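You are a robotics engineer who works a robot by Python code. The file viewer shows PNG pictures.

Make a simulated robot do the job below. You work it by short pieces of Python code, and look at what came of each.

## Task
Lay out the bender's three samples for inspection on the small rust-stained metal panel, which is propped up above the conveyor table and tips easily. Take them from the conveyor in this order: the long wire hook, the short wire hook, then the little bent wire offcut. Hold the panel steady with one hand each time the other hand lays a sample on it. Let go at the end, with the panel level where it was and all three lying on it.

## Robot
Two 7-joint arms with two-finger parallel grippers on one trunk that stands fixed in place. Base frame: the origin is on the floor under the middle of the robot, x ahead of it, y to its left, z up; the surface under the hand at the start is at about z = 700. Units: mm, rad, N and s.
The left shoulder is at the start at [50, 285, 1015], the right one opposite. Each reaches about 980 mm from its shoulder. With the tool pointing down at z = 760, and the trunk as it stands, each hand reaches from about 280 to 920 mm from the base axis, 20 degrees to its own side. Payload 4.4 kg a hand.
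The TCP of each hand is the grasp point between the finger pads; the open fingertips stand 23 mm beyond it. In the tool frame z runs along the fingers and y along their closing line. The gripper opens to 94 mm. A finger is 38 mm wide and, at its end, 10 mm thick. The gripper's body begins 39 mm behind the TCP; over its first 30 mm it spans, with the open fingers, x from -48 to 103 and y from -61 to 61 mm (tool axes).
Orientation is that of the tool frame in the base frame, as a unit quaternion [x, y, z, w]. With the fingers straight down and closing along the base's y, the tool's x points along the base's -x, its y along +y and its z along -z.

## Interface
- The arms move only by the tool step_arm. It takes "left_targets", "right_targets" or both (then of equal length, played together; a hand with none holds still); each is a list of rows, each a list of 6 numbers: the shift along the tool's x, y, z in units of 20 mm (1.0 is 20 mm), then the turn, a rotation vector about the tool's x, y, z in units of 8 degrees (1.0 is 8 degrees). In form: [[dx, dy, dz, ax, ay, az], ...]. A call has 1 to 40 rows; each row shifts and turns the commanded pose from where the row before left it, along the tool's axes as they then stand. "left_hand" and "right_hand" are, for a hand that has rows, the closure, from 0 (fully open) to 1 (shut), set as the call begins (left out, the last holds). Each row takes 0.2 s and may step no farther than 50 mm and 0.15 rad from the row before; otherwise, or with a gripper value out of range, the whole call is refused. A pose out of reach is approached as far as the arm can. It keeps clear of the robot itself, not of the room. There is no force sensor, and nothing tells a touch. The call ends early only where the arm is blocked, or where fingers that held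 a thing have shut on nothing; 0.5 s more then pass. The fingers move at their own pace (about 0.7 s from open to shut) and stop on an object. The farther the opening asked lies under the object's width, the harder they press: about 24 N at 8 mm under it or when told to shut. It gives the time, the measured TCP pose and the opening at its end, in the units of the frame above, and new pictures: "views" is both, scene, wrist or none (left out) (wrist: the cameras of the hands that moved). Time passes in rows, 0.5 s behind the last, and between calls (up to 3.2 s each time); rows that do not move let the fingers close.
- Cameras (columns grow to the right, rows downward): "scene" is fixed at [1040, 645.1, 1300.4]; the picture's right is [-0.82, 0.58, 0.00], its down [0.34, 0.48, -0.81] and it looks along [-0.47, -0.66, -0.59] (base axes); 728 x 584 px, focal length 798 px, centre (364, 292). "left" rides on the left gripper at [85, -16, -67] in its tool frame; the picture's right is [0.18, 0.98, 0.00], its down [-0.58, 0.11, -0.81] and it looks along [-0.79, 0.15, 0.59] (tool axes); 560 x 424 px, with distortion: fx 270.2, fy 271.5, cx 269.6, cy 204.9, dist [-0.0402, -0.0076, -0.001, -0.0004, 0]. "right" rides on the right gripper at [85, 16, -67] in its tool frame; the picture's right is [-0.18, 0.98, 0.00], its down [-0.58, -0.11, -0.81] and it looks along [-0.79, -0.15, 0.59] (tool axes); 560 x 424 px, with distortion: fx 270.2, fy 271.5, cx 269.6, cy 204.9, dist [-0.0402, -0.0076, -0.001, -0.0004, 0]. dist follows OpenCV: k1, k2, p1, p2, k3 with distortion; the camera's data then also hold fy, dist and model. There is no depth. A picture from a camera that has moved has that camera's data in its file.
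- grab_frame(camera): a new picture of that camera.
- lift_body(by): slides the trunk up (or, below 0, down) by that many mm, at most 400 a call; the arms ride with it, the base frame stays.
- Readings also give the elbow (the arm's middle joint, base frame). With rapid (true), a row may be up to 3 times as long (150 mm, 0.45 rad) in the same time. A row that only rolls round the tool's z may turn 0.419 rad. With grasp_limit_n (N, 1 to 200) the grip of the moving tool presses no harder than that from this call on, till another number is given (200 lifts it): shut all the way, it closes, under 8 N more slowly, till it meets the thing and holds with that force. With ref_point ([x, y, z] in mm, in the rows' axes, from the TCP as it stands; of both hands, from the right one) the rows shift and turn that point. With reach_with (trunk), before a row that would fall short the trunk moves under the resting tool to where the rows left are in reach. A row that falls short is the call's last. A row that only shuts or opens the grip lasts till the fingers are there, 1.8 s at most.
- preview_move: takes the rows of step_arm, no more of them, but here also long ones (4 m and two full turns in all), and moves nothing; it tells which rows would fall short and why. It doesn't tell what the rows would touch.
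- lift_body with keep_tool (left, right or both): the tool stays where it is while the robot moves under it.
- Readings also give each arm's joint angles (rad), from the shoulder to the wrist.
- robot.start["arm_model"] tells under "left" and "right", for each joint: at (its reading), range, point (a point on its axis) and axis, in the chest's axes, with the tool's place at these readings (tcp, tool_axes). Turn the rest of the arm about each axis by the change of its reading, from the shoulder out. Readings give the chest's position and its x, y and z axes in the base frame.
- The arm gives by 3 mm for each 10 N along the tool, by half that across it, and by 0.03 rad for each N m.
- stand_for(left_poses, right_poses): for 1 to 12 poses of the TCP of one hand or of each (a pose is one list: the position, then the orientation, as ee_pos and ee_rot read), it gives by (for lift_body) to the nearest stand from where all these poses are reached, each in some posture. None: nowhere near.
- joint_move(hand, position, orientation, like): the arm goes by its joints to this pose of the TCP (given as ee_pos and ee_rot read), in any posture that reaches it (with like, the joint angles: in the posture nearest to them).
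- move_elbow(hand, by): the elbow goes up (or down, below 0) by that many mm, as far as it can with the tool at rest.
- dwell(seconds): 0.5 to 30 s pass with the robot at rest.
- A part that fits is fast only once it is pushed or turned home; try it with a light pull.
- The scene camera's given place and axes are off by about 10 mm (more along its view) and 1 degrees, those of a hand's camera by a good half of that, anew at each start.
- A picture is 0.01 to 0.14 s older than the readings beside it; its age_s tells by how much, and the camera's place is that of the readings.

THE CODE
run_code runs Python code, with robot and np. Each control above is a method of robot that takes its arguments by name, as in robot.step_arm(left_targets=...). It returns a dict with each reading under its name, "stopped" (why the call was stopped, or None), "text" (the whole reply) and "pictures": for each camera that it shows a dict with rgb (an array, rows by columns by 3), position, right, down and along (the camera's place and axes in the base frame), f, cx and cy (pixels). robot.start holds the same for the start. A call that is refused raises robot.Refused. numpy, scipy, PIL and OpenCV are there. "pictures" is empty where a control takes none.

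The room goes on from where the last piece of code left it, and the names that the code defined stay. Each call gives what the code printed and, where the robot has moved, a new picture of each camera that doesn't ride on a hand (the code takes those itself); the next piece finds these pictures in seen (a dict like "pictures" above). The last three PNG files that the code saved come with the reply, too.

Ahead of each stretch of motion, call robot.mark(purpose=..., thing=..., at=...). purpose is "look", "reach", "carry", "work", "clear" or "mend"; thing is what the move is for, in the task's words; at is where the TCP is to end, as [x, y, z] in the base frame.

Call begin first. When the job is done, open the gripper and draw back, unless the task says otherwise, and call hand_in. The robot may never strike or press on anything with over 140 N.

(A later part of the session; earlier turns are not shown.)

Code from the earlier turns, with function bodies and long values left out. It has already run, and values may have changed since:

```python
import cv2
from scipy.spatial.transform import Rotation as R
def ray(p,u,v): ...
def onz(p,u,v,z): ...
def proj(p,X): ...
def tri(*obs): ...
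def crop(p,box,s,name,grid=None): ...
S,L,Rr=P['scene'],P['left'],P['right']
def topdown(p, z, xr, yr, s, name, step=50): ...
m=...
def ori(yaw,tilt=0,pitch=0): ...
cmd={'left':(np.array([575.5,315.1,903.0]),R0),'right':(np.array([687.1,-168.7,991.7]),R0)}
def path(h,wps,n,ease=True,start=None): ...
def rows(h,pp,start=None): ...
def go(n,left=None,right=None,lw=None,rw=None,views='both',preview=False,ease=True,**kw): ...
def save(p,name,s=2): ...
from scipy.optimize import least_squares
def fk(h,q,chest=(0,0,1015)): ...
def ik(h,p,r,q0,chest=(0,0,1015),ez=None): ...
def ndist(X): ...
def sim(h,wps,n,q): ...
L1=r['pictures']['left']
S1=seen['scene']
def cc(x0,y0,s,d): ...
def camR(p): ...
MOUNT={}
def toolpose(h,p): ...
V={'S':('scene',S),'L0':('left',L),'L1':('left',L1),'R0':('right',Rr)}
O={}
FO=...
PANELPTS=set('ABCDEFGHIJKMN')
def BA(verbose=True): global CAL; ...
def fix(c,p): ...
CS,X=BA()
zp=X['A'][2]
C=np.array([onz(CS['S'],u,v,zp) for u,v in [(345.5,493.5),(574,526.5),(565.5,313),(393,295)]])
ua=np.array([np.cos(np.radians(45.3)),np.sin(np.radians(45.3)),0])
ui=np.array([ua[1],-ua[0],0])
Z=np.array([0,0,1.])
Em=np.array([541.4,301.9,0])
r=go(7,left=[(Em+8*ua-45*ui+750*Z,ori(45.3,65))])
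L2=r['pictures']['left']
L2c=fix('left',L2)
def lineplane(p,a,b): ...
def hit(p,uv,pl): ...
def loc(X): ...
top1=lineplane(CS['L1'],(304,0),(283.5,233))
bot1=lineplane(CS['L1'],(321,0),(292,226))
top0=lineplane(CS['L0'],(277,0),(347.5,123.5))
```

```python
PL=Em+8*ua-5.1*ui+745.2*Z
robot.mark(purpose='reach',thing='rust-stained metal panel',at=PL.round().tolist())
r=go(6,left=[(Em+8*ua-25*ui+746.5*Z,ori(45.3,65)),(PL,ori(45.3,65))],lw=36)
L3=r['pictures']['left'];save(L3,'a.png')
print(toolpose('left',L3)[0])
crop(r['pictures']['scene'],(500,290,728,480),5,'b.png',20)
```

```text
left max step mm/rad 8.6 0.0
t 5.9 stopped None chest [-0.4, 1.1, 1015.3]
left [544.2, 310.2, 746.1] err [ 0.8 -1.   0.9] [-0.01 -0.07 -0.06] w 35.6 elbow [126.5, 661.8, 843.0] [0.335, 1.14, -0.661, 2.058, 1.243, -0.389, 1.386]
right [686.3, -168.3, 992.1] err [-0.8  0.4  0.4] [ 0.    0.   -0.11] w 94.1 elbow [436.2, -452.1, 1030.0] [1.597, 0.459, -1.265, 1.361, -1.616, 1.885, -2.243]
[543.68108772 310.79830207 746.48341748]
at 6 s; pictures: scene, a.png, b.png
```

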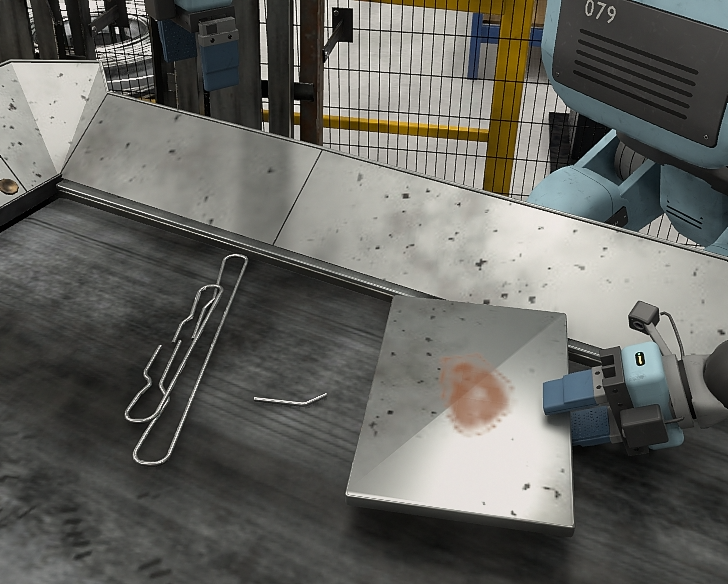

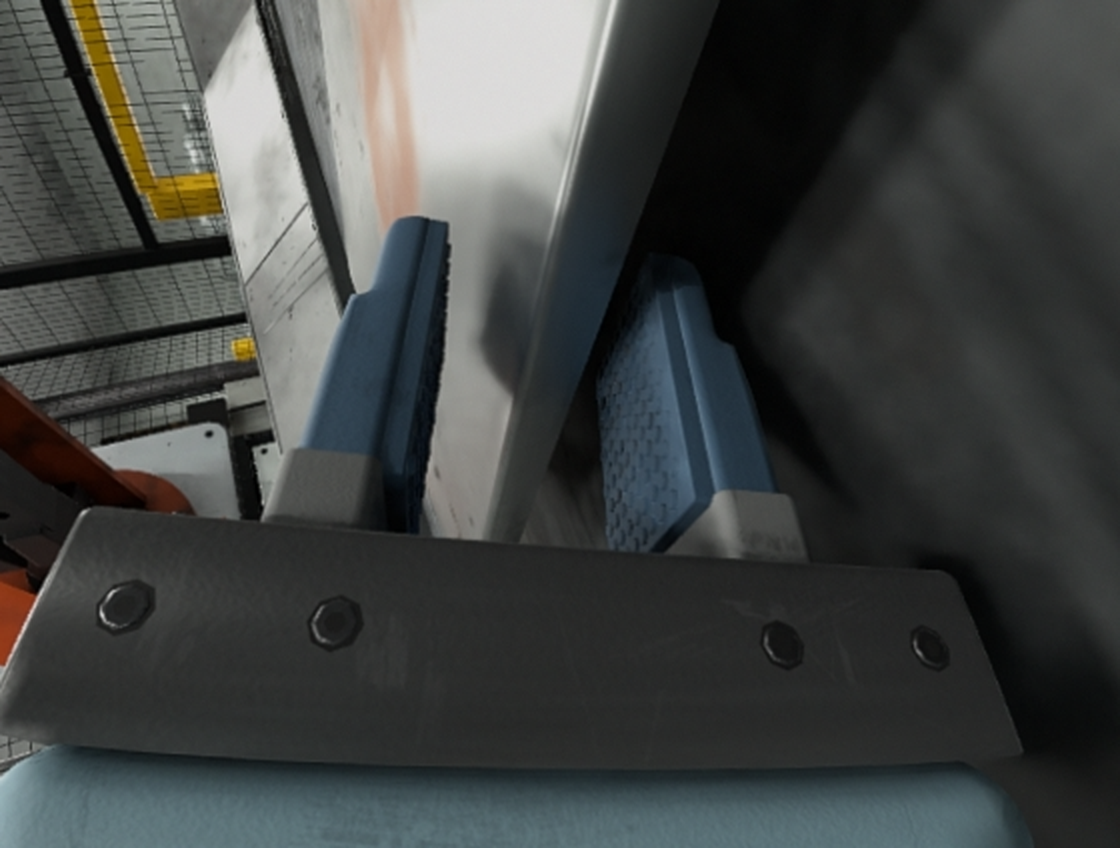

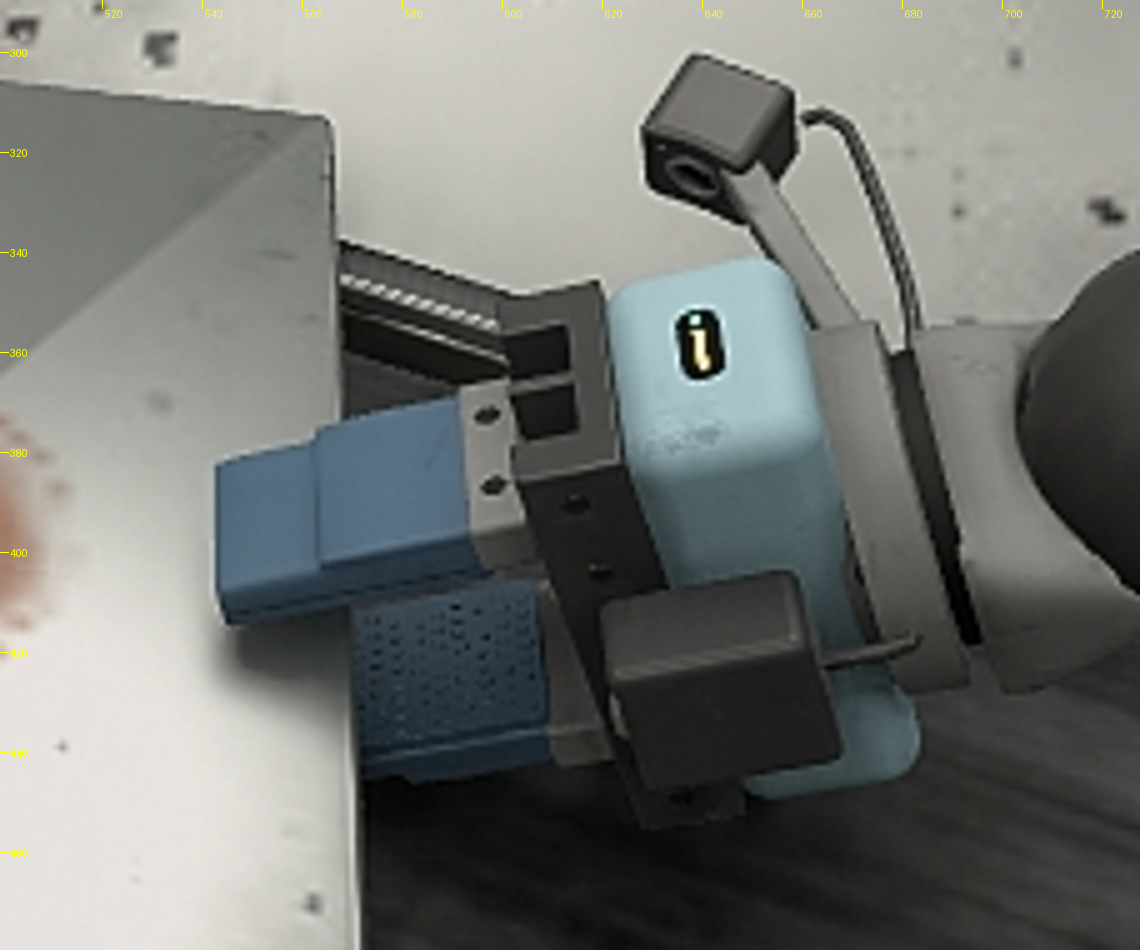

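```python
L3c=fix('left',L3);t,Rt=toolpose('left',L3)
bot2=lineplane(L2c,(276.5,40),(237,249.5));top2=lineplane(L2c,(243.5,40),(222.5,253))
for uv in [(359,0),(301,158)]:
    Xb=hit(L3c,uv,bot2);print('bot',loc(Xb),Rt.inv().apply(Xb-t).round(1))
for uv in [(309,0),(270,150)]:
    Xb=hit(L3c,uv,top2);print('top',loc(Xb),Rt.inv().apply(Xb-t).round(1))
print('top tip at w=20.5',loc(t+Rt.apply([0,-10.25,23])))
```

```text
bot [-52.3   1.2 731.7] [60.3 10.9 11.6]
bot [-4.100e+00  6.000e-01  7.323e+02] [12.  10.7 10.7]
top [-5.190e+01 -2.000e-01  7.458e+02] [59.9 -1.3  4.4]
top [ -9.2   2.2 744.9] [17.1 -1.4  6.8]
top tip at w=20.5 [  7.9  20.5 746.1]
at 6 s; pictures: none, as the robot has not moved
```

```python
robot.mark(purpose='work',thing='rust-stained metal panel (hold it steady)',at=PL.round().tolist())
r=go(1,left=[],lw=0,grasp_limit_n=10)
L4=r['pictures']['left'];save(L4,'a.png')
def panelshift(p):
    g0=cv2.cvtColor(S1['rgb'],cv2.COLOR_RGB2GRAY);g1=cv2.cvtColor(p['rgb'],cv2.COLOR_RGB2GRAY);out=[]
    for u,v in [(346,494),(573,527),(565,313),(393,296)]:
        T=cv2.resize(g0[v-9:v+10,u-9:u+10],None,fx=5,fy=5,interpolation=cv2.INTER_CUBIC);I=cv2.resize(g1[v-24:v+25,u-24:u+25],None,fx=5,fy=5,interpolation=cv2.INTER_CUBIC)
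        _,mx,_,l=cv2.minMaxLoc(cv2.matchTemplate(I,T,cv2.TM_CCOEFF_NORMED));out.append((round(l[0]/5-15,1),round(l[1]/5-15,1),round(mx,2)))
    print('panel corner shift px',out)
panelshift(r['pictures']['scene'])
```

```text
left max step mm/rad 0.0 0.0
t 7.3 stopped None chest [-0.6, 1.1, 1015.3]
left [544.2, 310.3, 746.6] err [ 0.8 -0.9  1.4] [-0.48 -0.26 -0.08] w 22.2 elbow [126.5, 661.8, 843.0] [0.333, 1.14, -0.661, 2.058, 1.248, -0.38, 1.384]
right [686.1, -168.3, 992.3] err [-1.   0.4  0.6] [ 0.    0.   -0.11] w 94.1 elbow [436.2, -452.1, 1030.0] [1.595, 0.459, -1.265, 1.361, -1.616, 1.885, -2.243]
panel corner shift px [(0.0, 0.0, 1.0), (0.0, 0.0, 1.0), (0.0, 0.0, 1.0), (0.0, 0.0, 1.0)]
at 7 s; pictures: scene, a.png
```

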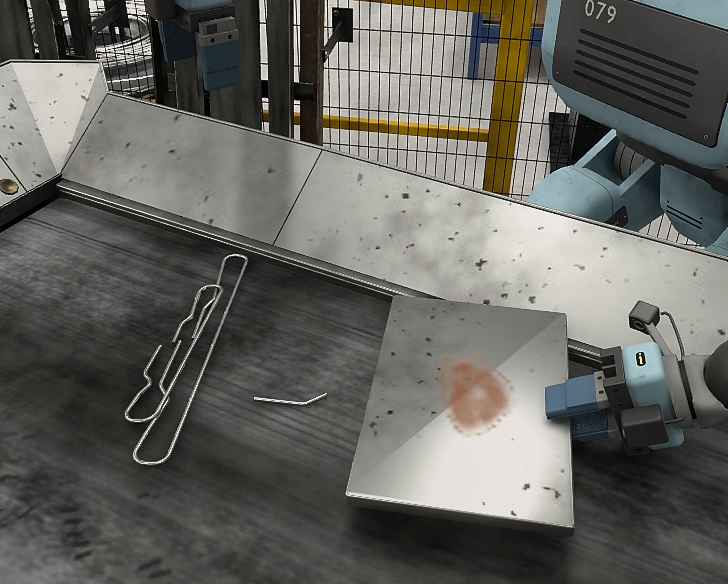

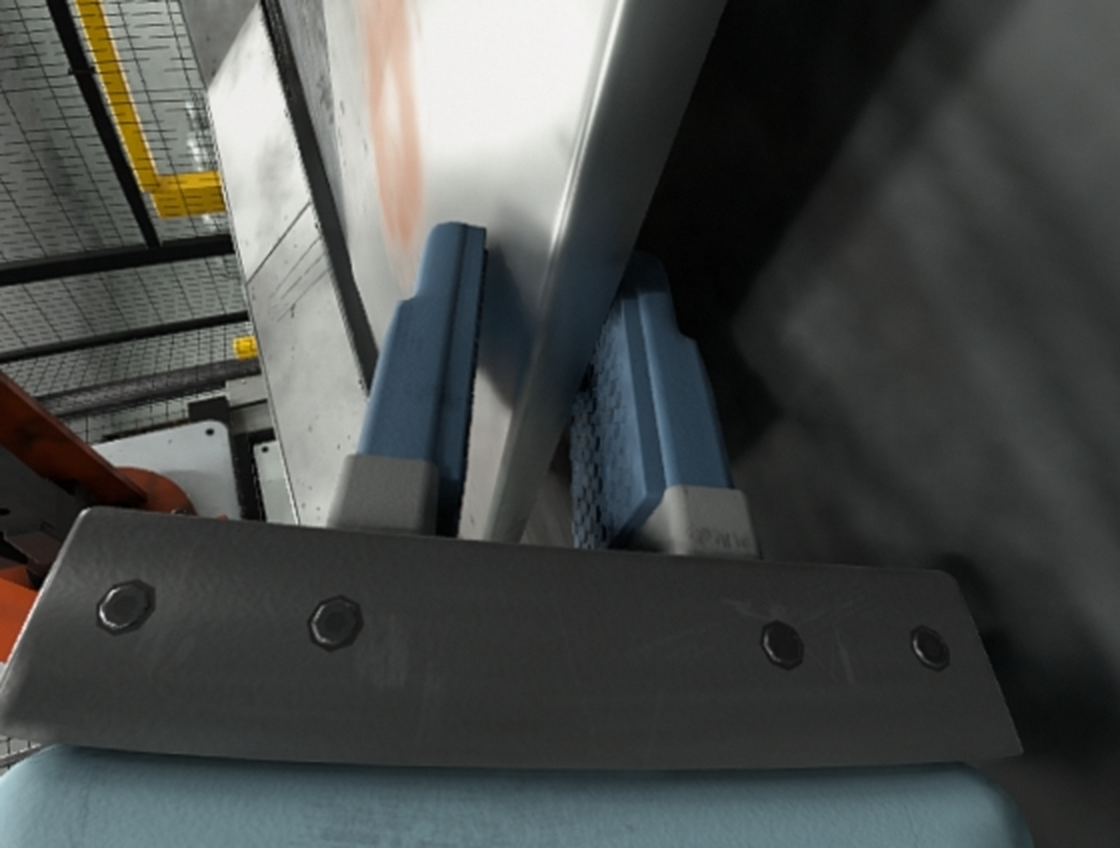

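```python
def tr(pts,z,p,x0,y0,s): return np.array([onz(p,x0+u/s-.5,y0+v/s-.5,z) for u,v in pts])
def com(Pn):
    l=np.linalg.norm(np.diff(Pn,axis=0),axis=1);return ((Pn[1:]+Pn[:-1])/2*l[:,None]).sum(0)/l.sum(),l.sum()
LH=tr([(402,552),(306,755),(303,780),(338,835),(340,855),(275,945),(178,1095),(172,1125),(185,1152),(215,1165),(265,1167),(312,1155),(345,1122),(545,620),(733,160),(730,140),(705,128),(675,124),(640,132),(620,152),(574,340),(520,392),(466,540)],702,CS['S'],100,230,5)
SH=tr([(303,577),(226,705),(228,725),(248,750),(250,770),(200,820),(135,900),(131,928),(150,948),(200,953),(250,940),(292,905),(450,600),(609,300),(600,283),(565,277),(525,287),(495,310),(460,430),(410,468),(368,558)],705,CS['S'],100,230,5)
OF=tr([(772,842),(1025,866),(1133,820)],702,CS['S'],100,230,5)
for n,Q in (('long',LH),('short',SH),('off',OF)): print(n,com(Q))
d=LH[12]-LH[14];d/=np.linalg.norm(d);yawL=np.degrees(np.arctan2(d[1],d[0]));nL=np.array([d[1],-d[0],0]);dL=d
G=LH[13]+d*((com(LH)[0]-LH[13])@d);print(yawL,G)
print('long',np.c_[(LH-G)@dL,(LH-G)@nL].round().tolist());print('short',np.c_[(SH-G)@dL,(SH-G)@nL].round().tolist());print(OF.round(1),np.c_[(OF-G)@dL,(OF-G)@nL].round().tolist())
go(22,right=[(G+[-15,-25,160],ori(-100)),(G+[0,0,95],ori(yawL-180))],preview=True)
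```

```text
long (array([783.44963381, -40.29327974, 702.        ]), np.float64(778.0962865654582))
short (array([806.82108248, -45.14873989, 705.        ]), np.float64(515.2901024952466))
off (array([743.6595615 , 100.49777551, 702.        ]), np.float64(81.74136848655918))
48.83467783199253 [772.00914295 -30.29011153 702.        ]
long [[-3.0, 40.0], [67.0, 40.0], [74.0, 38.0], [90.0, 26.0], [96.0, 23.0], [123.0, 29.0], [166.0, 35.0], [174.0, 33.0], [180.0, 28.0], [183.0, 21.0], [182.0, 11.0], [178.0, 3.0], [169.0, -1.0], [17.0, -0.0], [-171.0, -1.0], [-180.0, 2.0], [-185.0, 10.0], [-186.0, 19.0], [-181.0, 27.0], [-171.0, 30.0], [-88.0, 21.0], [-66.0, 29.0], [-9.0, 26.0]]
short [[12.0, 58.0], [56.0, 62.0], [62.0, 59.0], [70.0, 52.0], [76.0, 49.0], [92.0, 55.0], [117.0, 61.0], [125.0, 59.0], [130.0, 53.0], [130.0, 42.0], [125.0, 33.0], [115.0, 27.0], [16.0, 22.0], [-102.0, 15.0], [-108.0, 19.0], [-110.0, 29.0], [-105.0, 38.0], [-94.0, 43.0], [-46.0, 38.0], [-30.0, 45.0], [3.0, 45.0]]
[[775.   75.7 702. ]
 [734.2 112.8 702. ]
 [707.7 114.1 702. ]] [[82.0, -67.0], [83.0, -123.0], [66.0, -143.0]]
right max step mm/rad 15.3 0.138
every row is in reach
at 7 s; pictures: scene
```

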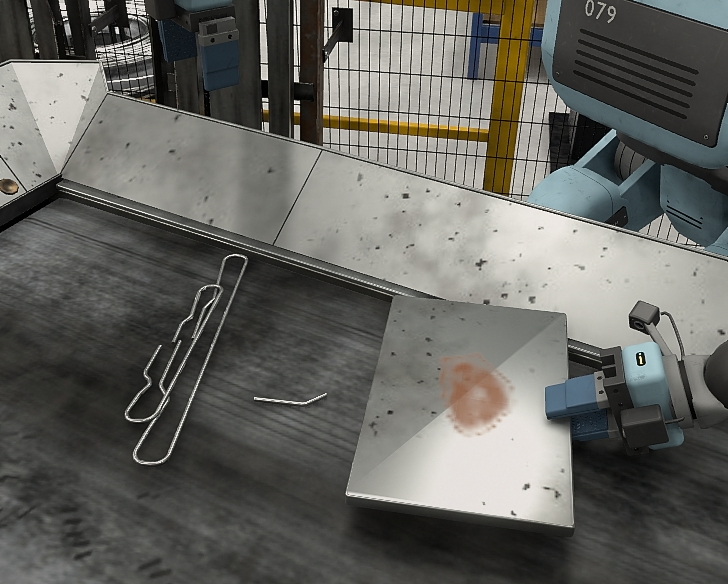

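```python
robot.mark(purpose='reach',thing='long wire hook',at=[771,-29,724])
r=go(22,right=[(G+[-15,-25,150],ori(-100)),(G-1.5*nL+[0,0,80],ori(yawL-180))],rw=14)
R1=r['pictures']['right'];save(R1,'a.png');S2=r['pictures']['scene'];panelshift(S2)
crop(R1,(180,0,420,240),5,'b.png',20);crop(S2,(110,190,290,380),6,'c.png',20)
```

```text
right max step mm/rad 16.1 0.138
t 12.2 stopped None chest [-1.0, 0.3, 1019.0]
left [544.3, 310.2, 746.5] err [ 0.9 -1.   1.3] [-0.48 -0.26 -0.08] w 21.8 elbow [121.9, 663.0, 847.1] [0.337, 1.141, -0.674, 2.053, 1.246, -0.37, 1.382]
right [769.4, -30.1, 782.2] err [-1.5 -0.8  0.2] [0.31 0.14 0.09] w 13.9 elbow [468.1, -290.9, 964.6] [1.44, 0.061, -1.503, 0.822, -1.703, 1.522, -0.096]
panel corner shift px [(-0.6, 0.0, 0.99), (-0.8, 0.0, 0.99), (-0.8, 0.0, 0.98), (0.0, 0.0, 0.99)]
at 12 s; pictures: scene, a.png, b.png, c.png
```

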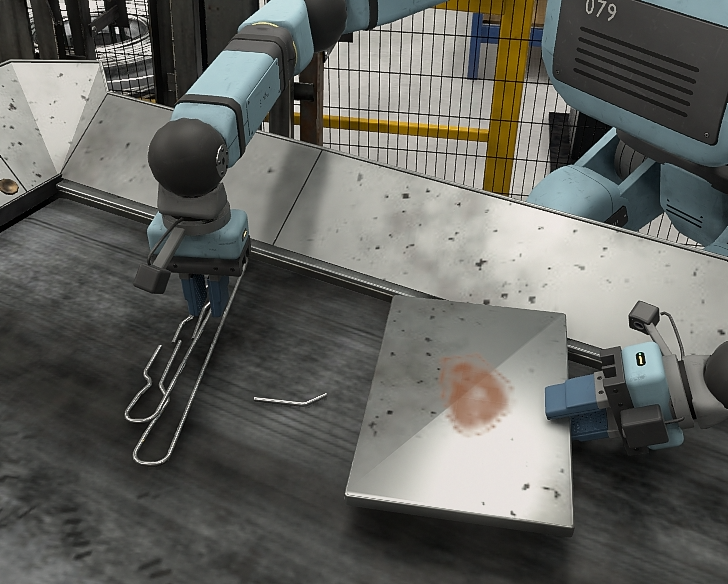

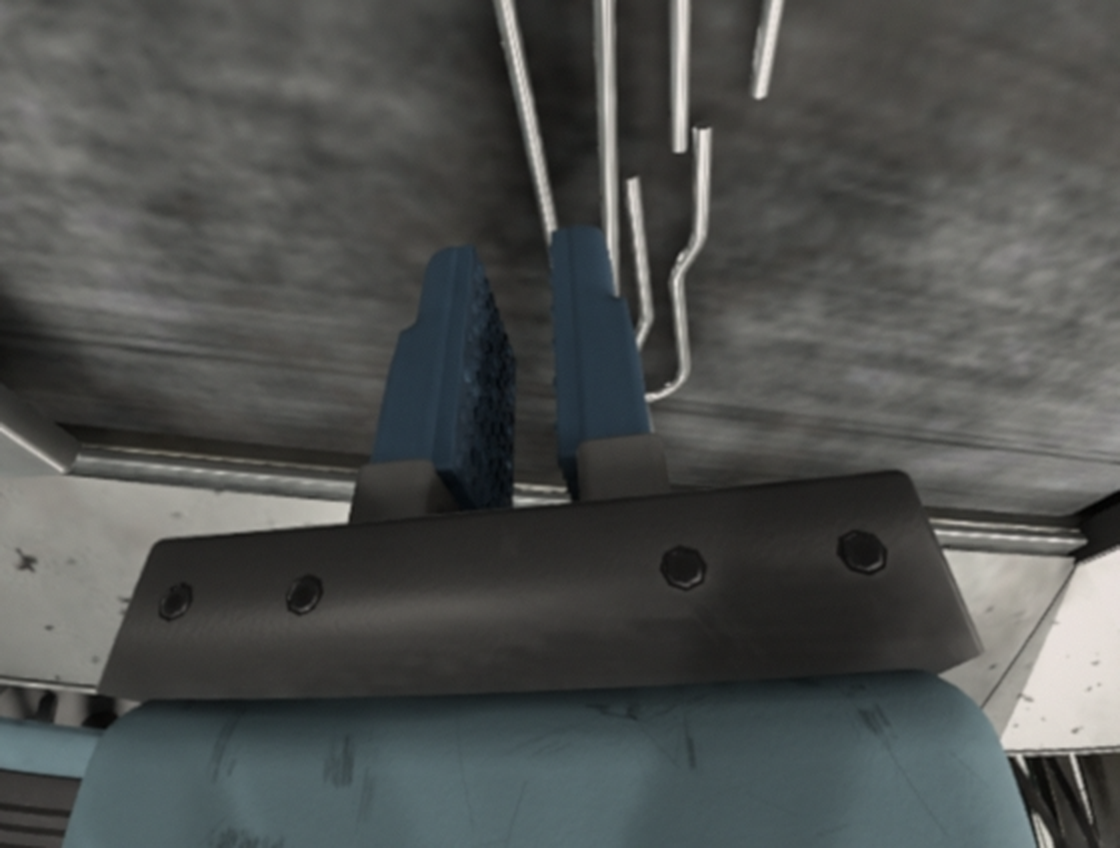

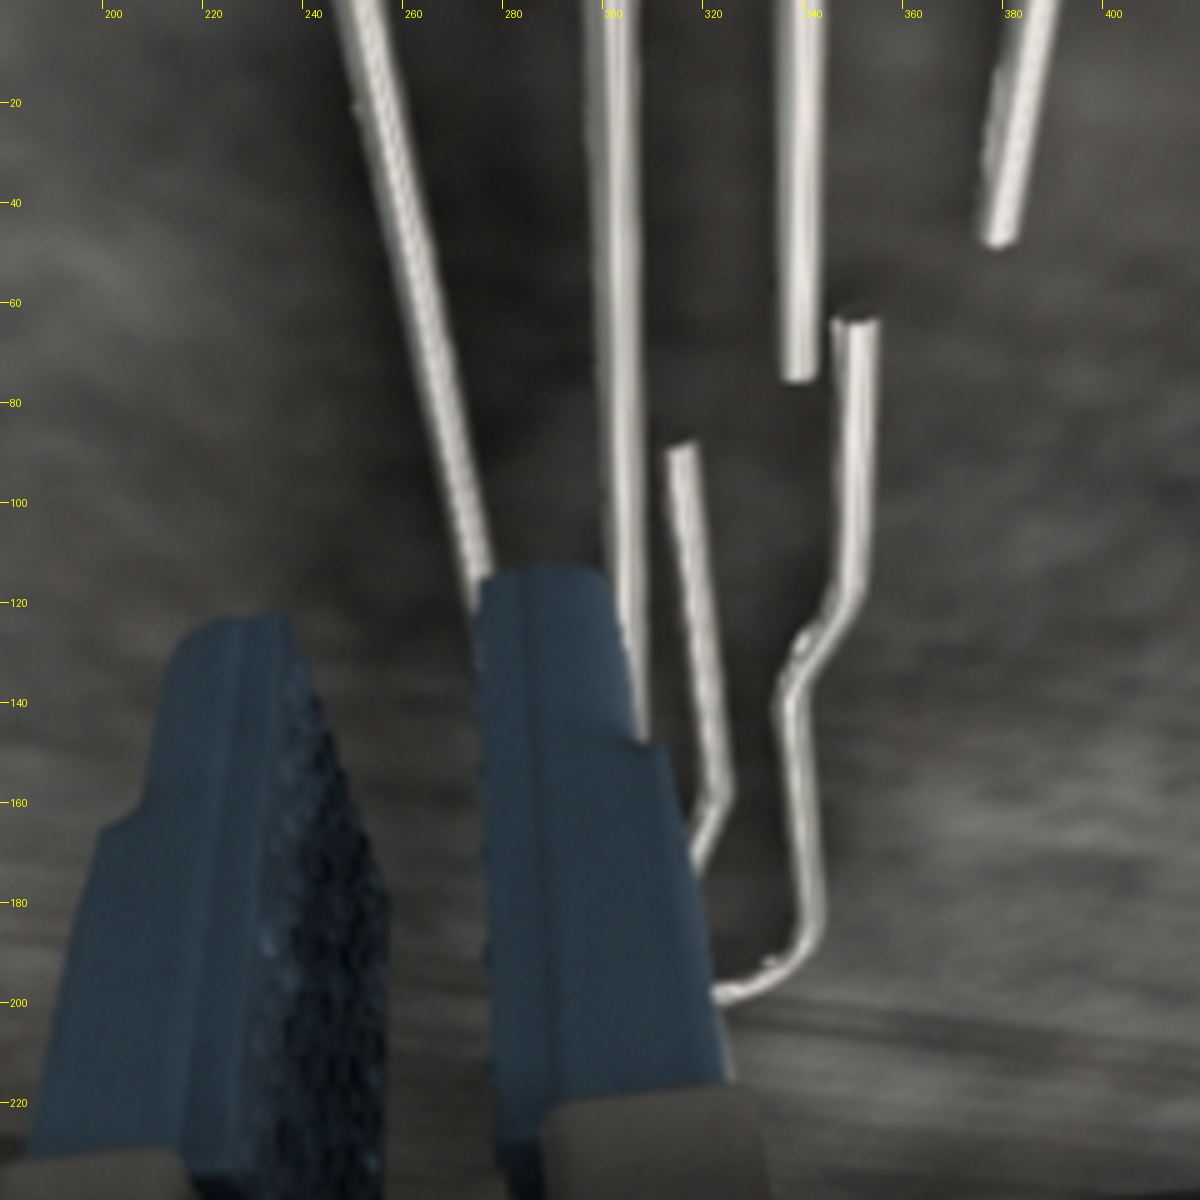

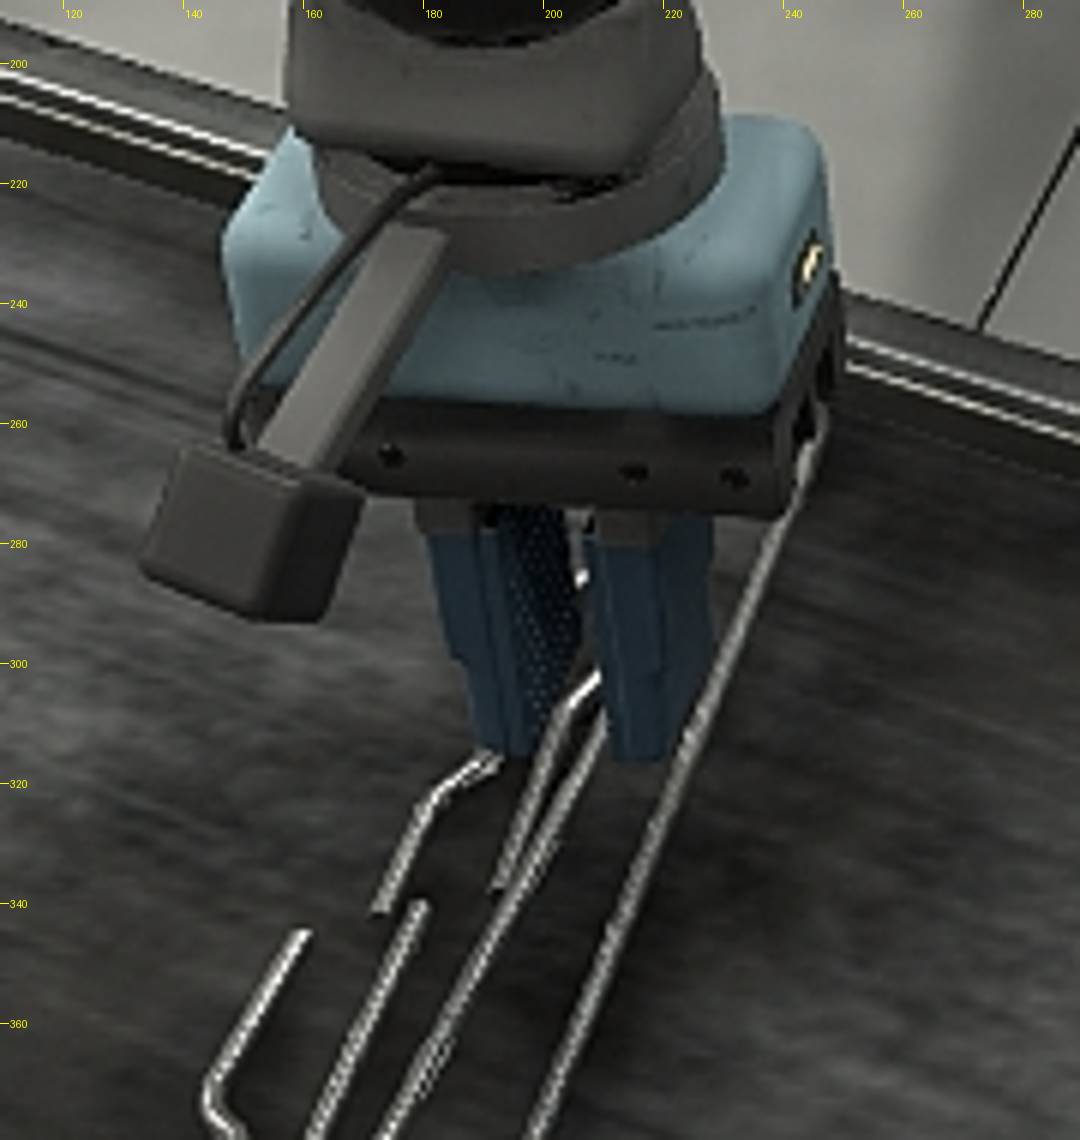

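```python
V['R1']=('right',R1);V['L2']=('left',L2)
O['R1']=cc(180,0,5,dict(h1=(1000,243),h2=(856,316),h3=(799,377),h4=(681,443),k1=(853,595),k2=(790,700),k3=(722,795)))
O['S'].update(cc(100,230,5,dict(k1=(410,468),k2=(460,430),k3=(520,392))))
O['R0'].update(cc(280,0,6,dict(k1=(388,345),k2=(364,282),k3=(316,180))))
O['L2']=dict(B=(218,222.5),C=(221.3,206.5),N=(214.7,209))
FO+=[('R1','R1',1,-6.95,(236.5,122.5)),('R1','R1',-1,-6.95,(257.5,179)),('R1','R1',1,6.95,(275.5,115)),('S','R1',1,6.95,(198,315)),('S','R1',1,-6.95,(211,315.5))]
CS,X=BA()
R1c=fix('right',R1);t,Rt=toolpose('right',R1);print(t,cmd['right'][0],CS['R1']['position']-R1c['position'])
for z in (701,703):
  for uv in [(251.5,0),(275,113),(302,0),(305,110)]:
    Q=onz(R1c,*uv,z);print(z,uv,Rt.inv().apply(Q-t).round(1),round((Q-G)@dL,1),round((Q-G)@nL,1))
print('dia',np.linalg.norm(onz(R1c,334.5,20,702)-onz(R1c,344,20,702)))
```

```text
S rms 0.18 []
L0 rms 0.13 []
L1 rms 0.2 []
R0 rms 0.19 []
R1 rms 0.14 []
L2 rms 0.14 []
finger R0 R0 -1 47 [-0.6  2.4]
finger R1 R1 1 -6.95 [ 2.1 -1. ]
finger R1 R1 1 6.95 [-2.4  0.8]
scene [-7.57  5.09  5.88 -0.62 -0.28 -0.36] 
left [-8.93  4.03  6.97  0.38 -0.41 -0.08] 
right [-4.54  1.25 -0.19  0.2  -0.05  0.32] 
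finger [17.6 22.8] panel z 745.7 +- 0.7
{'A': [648.8, 351.8, 745.6], 'B': [632.9, 373.7, 745.8], 'C': [609.4, 357.5, 745.8], 'D': [678.0, 366.2, 745.5], 'E': [691.8, 344.1, 745.5], 'F': [620.2, 303.9, 745.7], 'G': [659.3, 234.7, 745.7], 'H': [693.9, 210.2, 745.7], 'I': [615.1, 188.3, 745.7], 'J': [609.1, 163.9, 745.7], 'K': [594.7, 144.3, 745.8], 'M': [640.1, 141.7, 745.7], 'N': [635.9, 363.4, 745.7], 'h1': [822.2, -64.1, 702.0], 'h2': [808.4, -57.6, 704.5], 'h3': [799.6, -59.1, 701.8], 'h4': [785.8, -54.5, 701.8], 'k1': [785.3, -86.2, 702.3], 'k2': [770.0, -91.6, 704.0], 'k3': [750.1, -100.5, 700.3], 'o1': [774.1, 73.7, 700.1], 'o2': [735.4, 115.0, 704.5], 'o3': [708.5, 115.7, 703.6], 'rail end': [804.8, -489.5, 713.8], 'seam': [850.8, -479.2, 721.5], 'sp5': [718.7, -402.1, 734.2], 'sp6': [824.9, -503.1, 729.2], 'sp7': [830.4, -548.7, 765.1], 'sp8': [831.1, -572.2, 783.1], 'spot': [651.3, -399.1, 763.0], 'spot2': [694.5, -466.3, 758.7], 'spot3': [734.8, -475.1, 742.8], 'spot4': [693.5, -409.1, 746.7]}
[769.61881206 -31.35227904 779.96491423] [770.87992279 -29.30276062 782.        ] [0.00592517 0.05923073 0.01944912]
701 (251.5, 0) [41.3  1.9 79.2] 39.3 0.3
701 (275, 113) [-19.8   2.1  78.9] -21.8 0.6
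701 (302, 0) [37.  24.6 79. ] 35.1 23.0
701 (305, 110) [-21.1  20.7  78.7] -23.0 19.2
703 (251.5, 0) [41.8  2.1 77.2] 39.8 0.5
703 (275, 113) [-18.4   2.3  76.9] -20.4 0.8
703 (302, 0) [37.6 24.5 77. ] 35.7 22.9
703 (305, 110) [-19.7  20.7  76.8] -21.7 19.2
dia 4.543540406463634
at 12 s; pictures: none, as the robot has not moved
```

```python
GL=G-1.5*nL+1.5*dL;GL[2]=724
r=go(6,right=[(GL,ori(yawL-180))])
R2=r['pictures']['right'];save(R2,'a.png');print(toolpose('right',R2)[0]);panelshift(r['pictures']['scene'])
crop(r['pictures']['scene'],(110,240,290,470),5,'c.png',20)
```

```text
right max step mm/rad 12.5 0.0
t 13.7 stopped None chest [-1.0, 0.4, 1019.0]
left [544.3, 310.2, 746.5] err [ 0.9 -1.   1.3] [-0.5  -0.38  0.02] w 21.8 elbow [121.9, 663.0, 847.1] [0.337, 1.141, -0.674, 2.053, 1.246, -0.37, 1.384]
right [772.3, -27.0, 724.0] err [0.4 1.2 0. ] [0.36 0.04 0.35] w 13.9 elbow [461.7, -274.9, 937.3] [1.374, 0.026, -1.529, 0.745, -1.728, 1.449, -0.133]
[771.22907937 -26.90275874 724.15154988]
panel corner shift px [(-0.6, 0.0, 0.99), (-0.8, 0.0, 0.99), (-0.8, 0.0, 0.98), (0.0, 0.0, 0.99)]
at 14 s; pictures: scene, a.png, c.png
```

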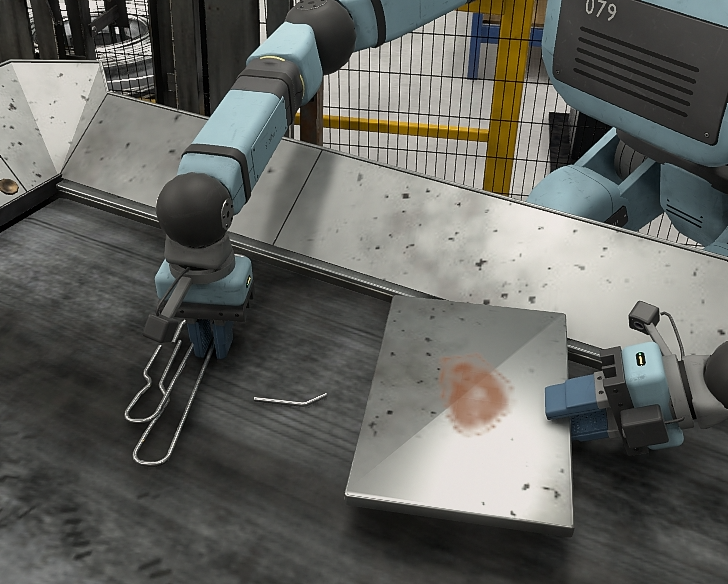

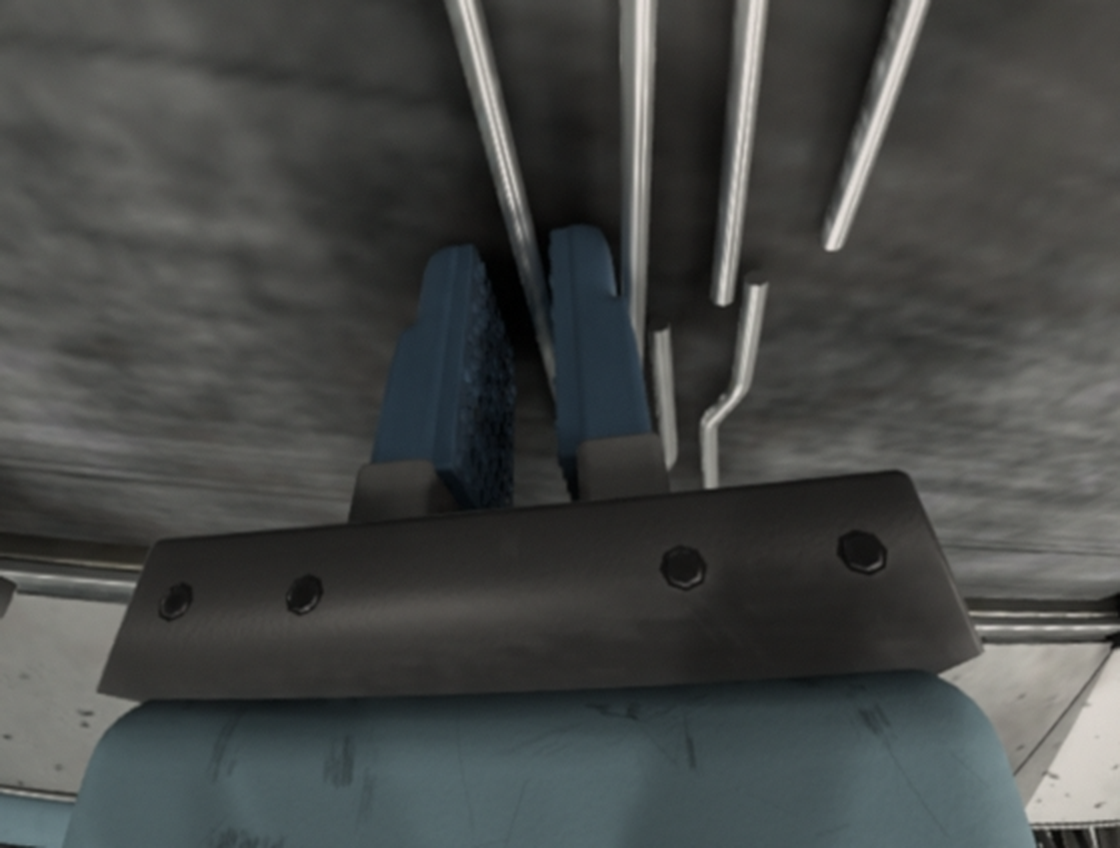

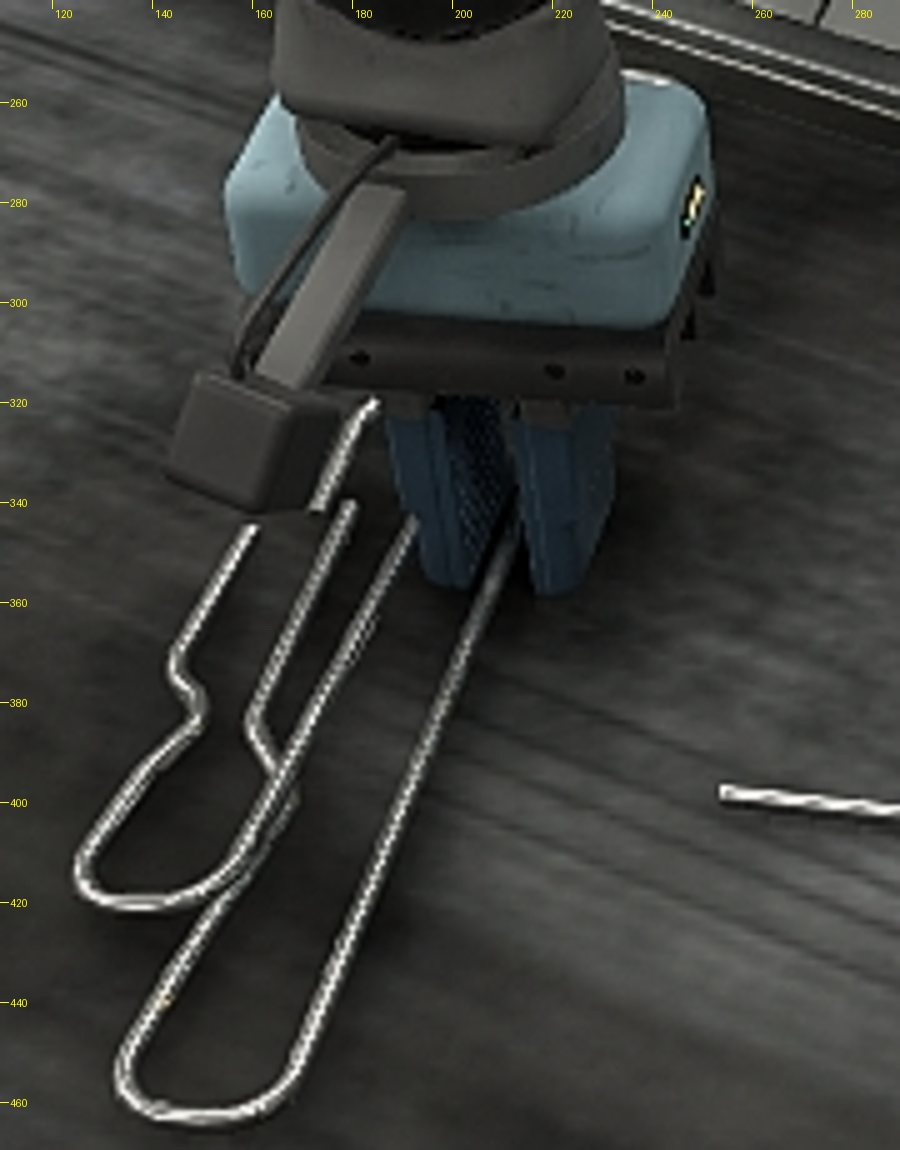

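```python
R2c=fix('right',R2);t2,Rt2=toolpose('right',R2)
o2=cc(0,0,2,dict(h1=(832,246),h2=(757,281),h3=(722,301),h4=(661,328)))
for k in o2:
    Q,e=tri((R2c,*o2[k]),(CS['R0'],*O['R0'][k]),(CS['R1'],*O['R1'][k]));print(k,Q,e,Rt2.inv().apply(Q-t2).round(1))
for z in (700,702,704):
    print(z,np.linalg.norm(onz(R2c,*o2['h1'],z)-onz(R2c,*o2['h4'],z)),np.linalg.norm(X['h1']-X['h4']),[Rt2.inv().apply(onz(R2c,*uv,z)-t2).round(1) for uv in [(230.5,0),(267,140)]])
```

```text
h1 [822.  -63.9 702.4] [0.4, 0.1, 0.3] [ 5.3 62.7 21.5]
h2 [808.1 -57.7 704.4] [0.5, 0.4, 0.4] [ 0.8 48.1 19.5]
h3 [799.2 -58.9 702.1] [0.7, 0.2, 0.5] [-5.9 42.2 21.8]
h4 [785.4 -54.3 702.2] [0.6, 0.1, 0.6] [-11.5  28.8  21.8]
700 38.88623156405348 37.67252390122975 [array([57.1,  1.8, 24.4]), array([ 5.2,  2.1, 24.2])]
702 38.03688418003872 37.67252390122975 [array([57.6,  2.1, 22.4]), array([ 6.8,  2.4, 22.2])]
704 37.187536796023956 37.67252390122975 [array([58.1,  2.5, 20.4]), array([ 8.5,  2.7, 20.2])]
at 14 s; pictures: none, as the robot has not moved
```

```python
GL=GL+1.0*nL;GL[2]=723.0
r=go(3,right=[(GL,ori(yawL-180),0.01),(GL,ori(yawL-180),20)],rw=0,grasp_limit_n=200)
R3=r['pictures']['right'];save(R3,'a.png');print(toolpose('right',R3)[0]);panelshift(r['pictures']['scene'])
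```

```text
right max step mm/rad 1.2 0.0
t 14.4 stopped None chest [-1.1, 0.4, 1019.1]
left [544.3, 310.2, 746.5] err [ 0.9 -1.   1.3] [-0.35 -0.31  0.  ] w 21.8 elbow [121.9, 663.0, 847.1] [0.337, 1.14, -0.674, 2.053, 1.246, -0.37, 1.382]
right [772.2, -28.5, 723.2] err [-0.4  0.3  0.2] [ 0.41 -0.07  0.2 ] w 4.5 elbow [462.1, -275.5, 937.3] [1.372, 0.028, -1.529, 0.747, -1.728, 1.445, -0.131]
[772.33577119 -28.61359529 721.95338666]
panel corner shift px [(-0.6, 0.0, 0.99), (-0.8, 0.0, 0.99), (-0.8, 0.0, 0.98), (0.0, 0.0, 0.99)]
at 14 s; pictures: scene, a.png
```

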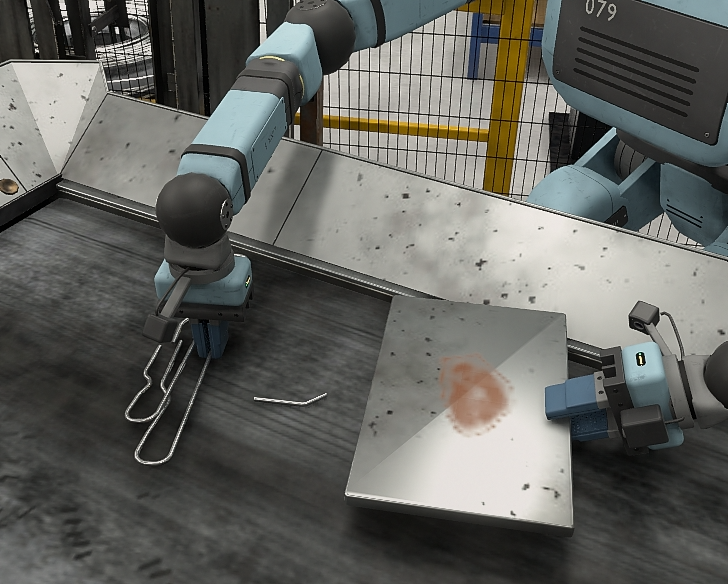

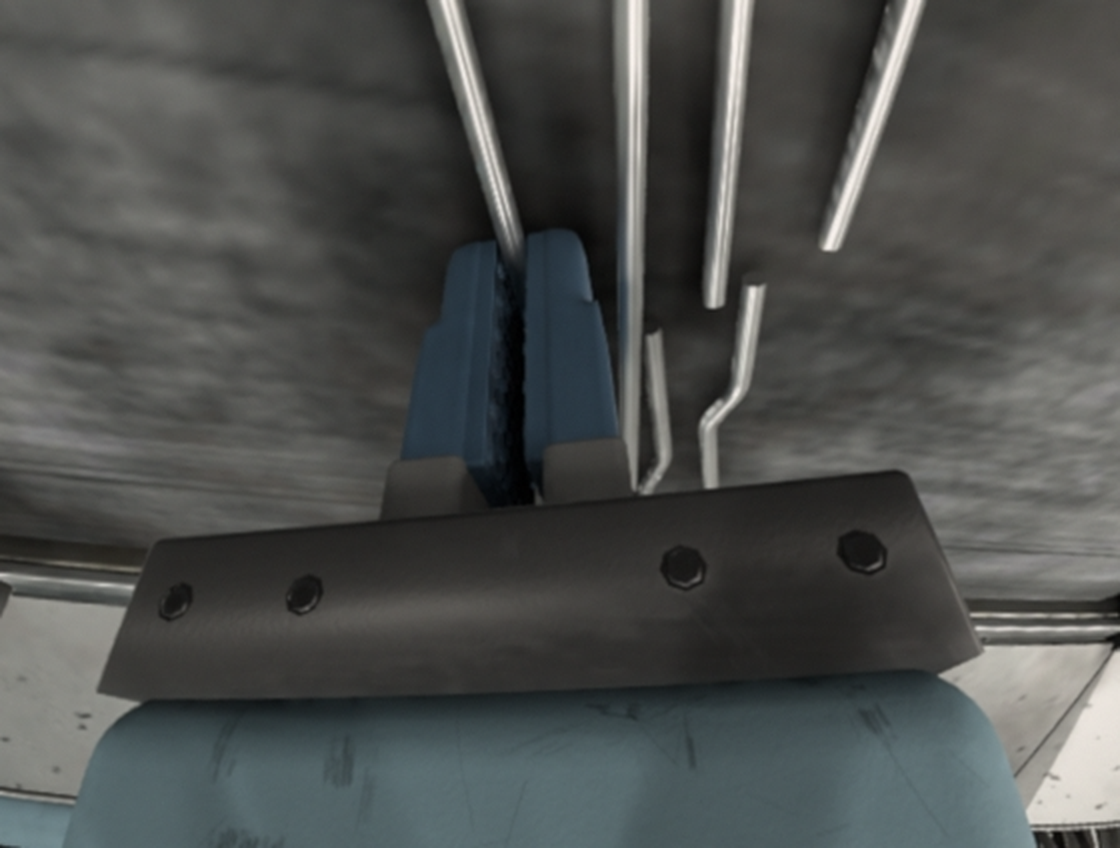

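```python
def wp(W,rot,k=1): return (np.array(W)-rot.apply([0,0,21]),rot,k)
W0=GL-21*Z
w=[wp(W0-7*nL+2.5*dL+8*Z,ori(yawL-180,10)),wp(W0-18*nL+6*dL+12*Z,ori(yawL-180,15)),wp(W0-40*nL+14*dL+14*Z,ori(yawL-180,15),1.5)]
go(9,right=w,preview=True)
```

```text
right max step mm/rad 8.3 0.064
every row is in reach
at 14 s; pictures: scene
```

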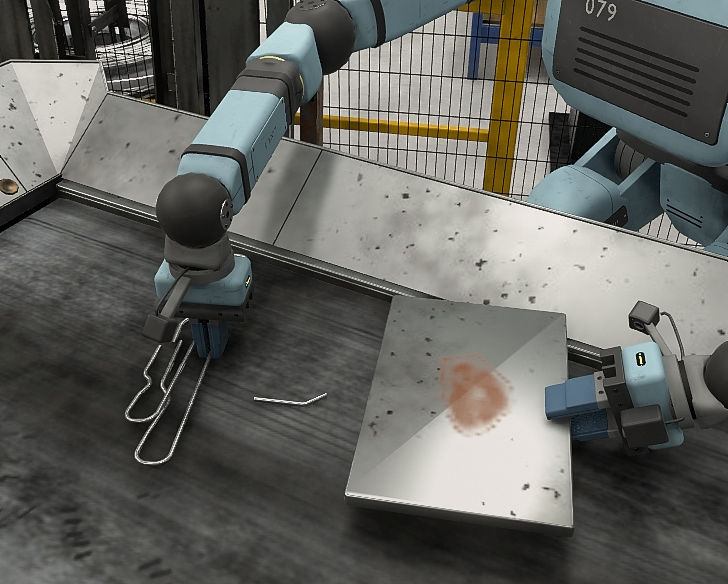

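```python
PC=Em+99*ui   # panel centre
robot.mark(purpose='carry',thing='long wire hook',at=(PC-38*ui+769*Z).round().tolist())
r=go(9,right=w)
R4=r['pictures']['right'];save(R4,'a.png');print(toolpose('right',R4)[0]);panelshift(r['pictures']['scene'])
crop(r['pictures']['scene'],(100,230,350,480),5,'c.png',20)
```

```text
right max step mm/rad 8.3 0.064
t 16.7 stopped None chest [-0.9, 0.3, 1019.0]
left [544.4, 310.2, 746.5] err [ 1.  -1.   1.3] [-0.35 -0.31  0.  ] w 21.8 elbow [121.9, 663.0, 847.1] [0.337, 1.141, -0.674, 2.053, 1.246, -0.37, 1.382]
right [756.4, 4.3, 738.1] err [ 0.6 -0.2  1.8] [0.02 0.01 0.05] w 4.5 elbow [462.2, -250.6, 931.8] [1.354, -0.033, -1.421, 0.628, -1.567, 1.539, -0.211]
[755.99383621   2.97386192 736.89493749]
panel corner shift px [(-0.6, 0.0, 0.99), (-0.8, 0.2, 0.99), (-0.8, 0.0, 0.98), (0.0, 0.0, 0.99)]
at 17 s; pictures: scene, a.png, c.png
```

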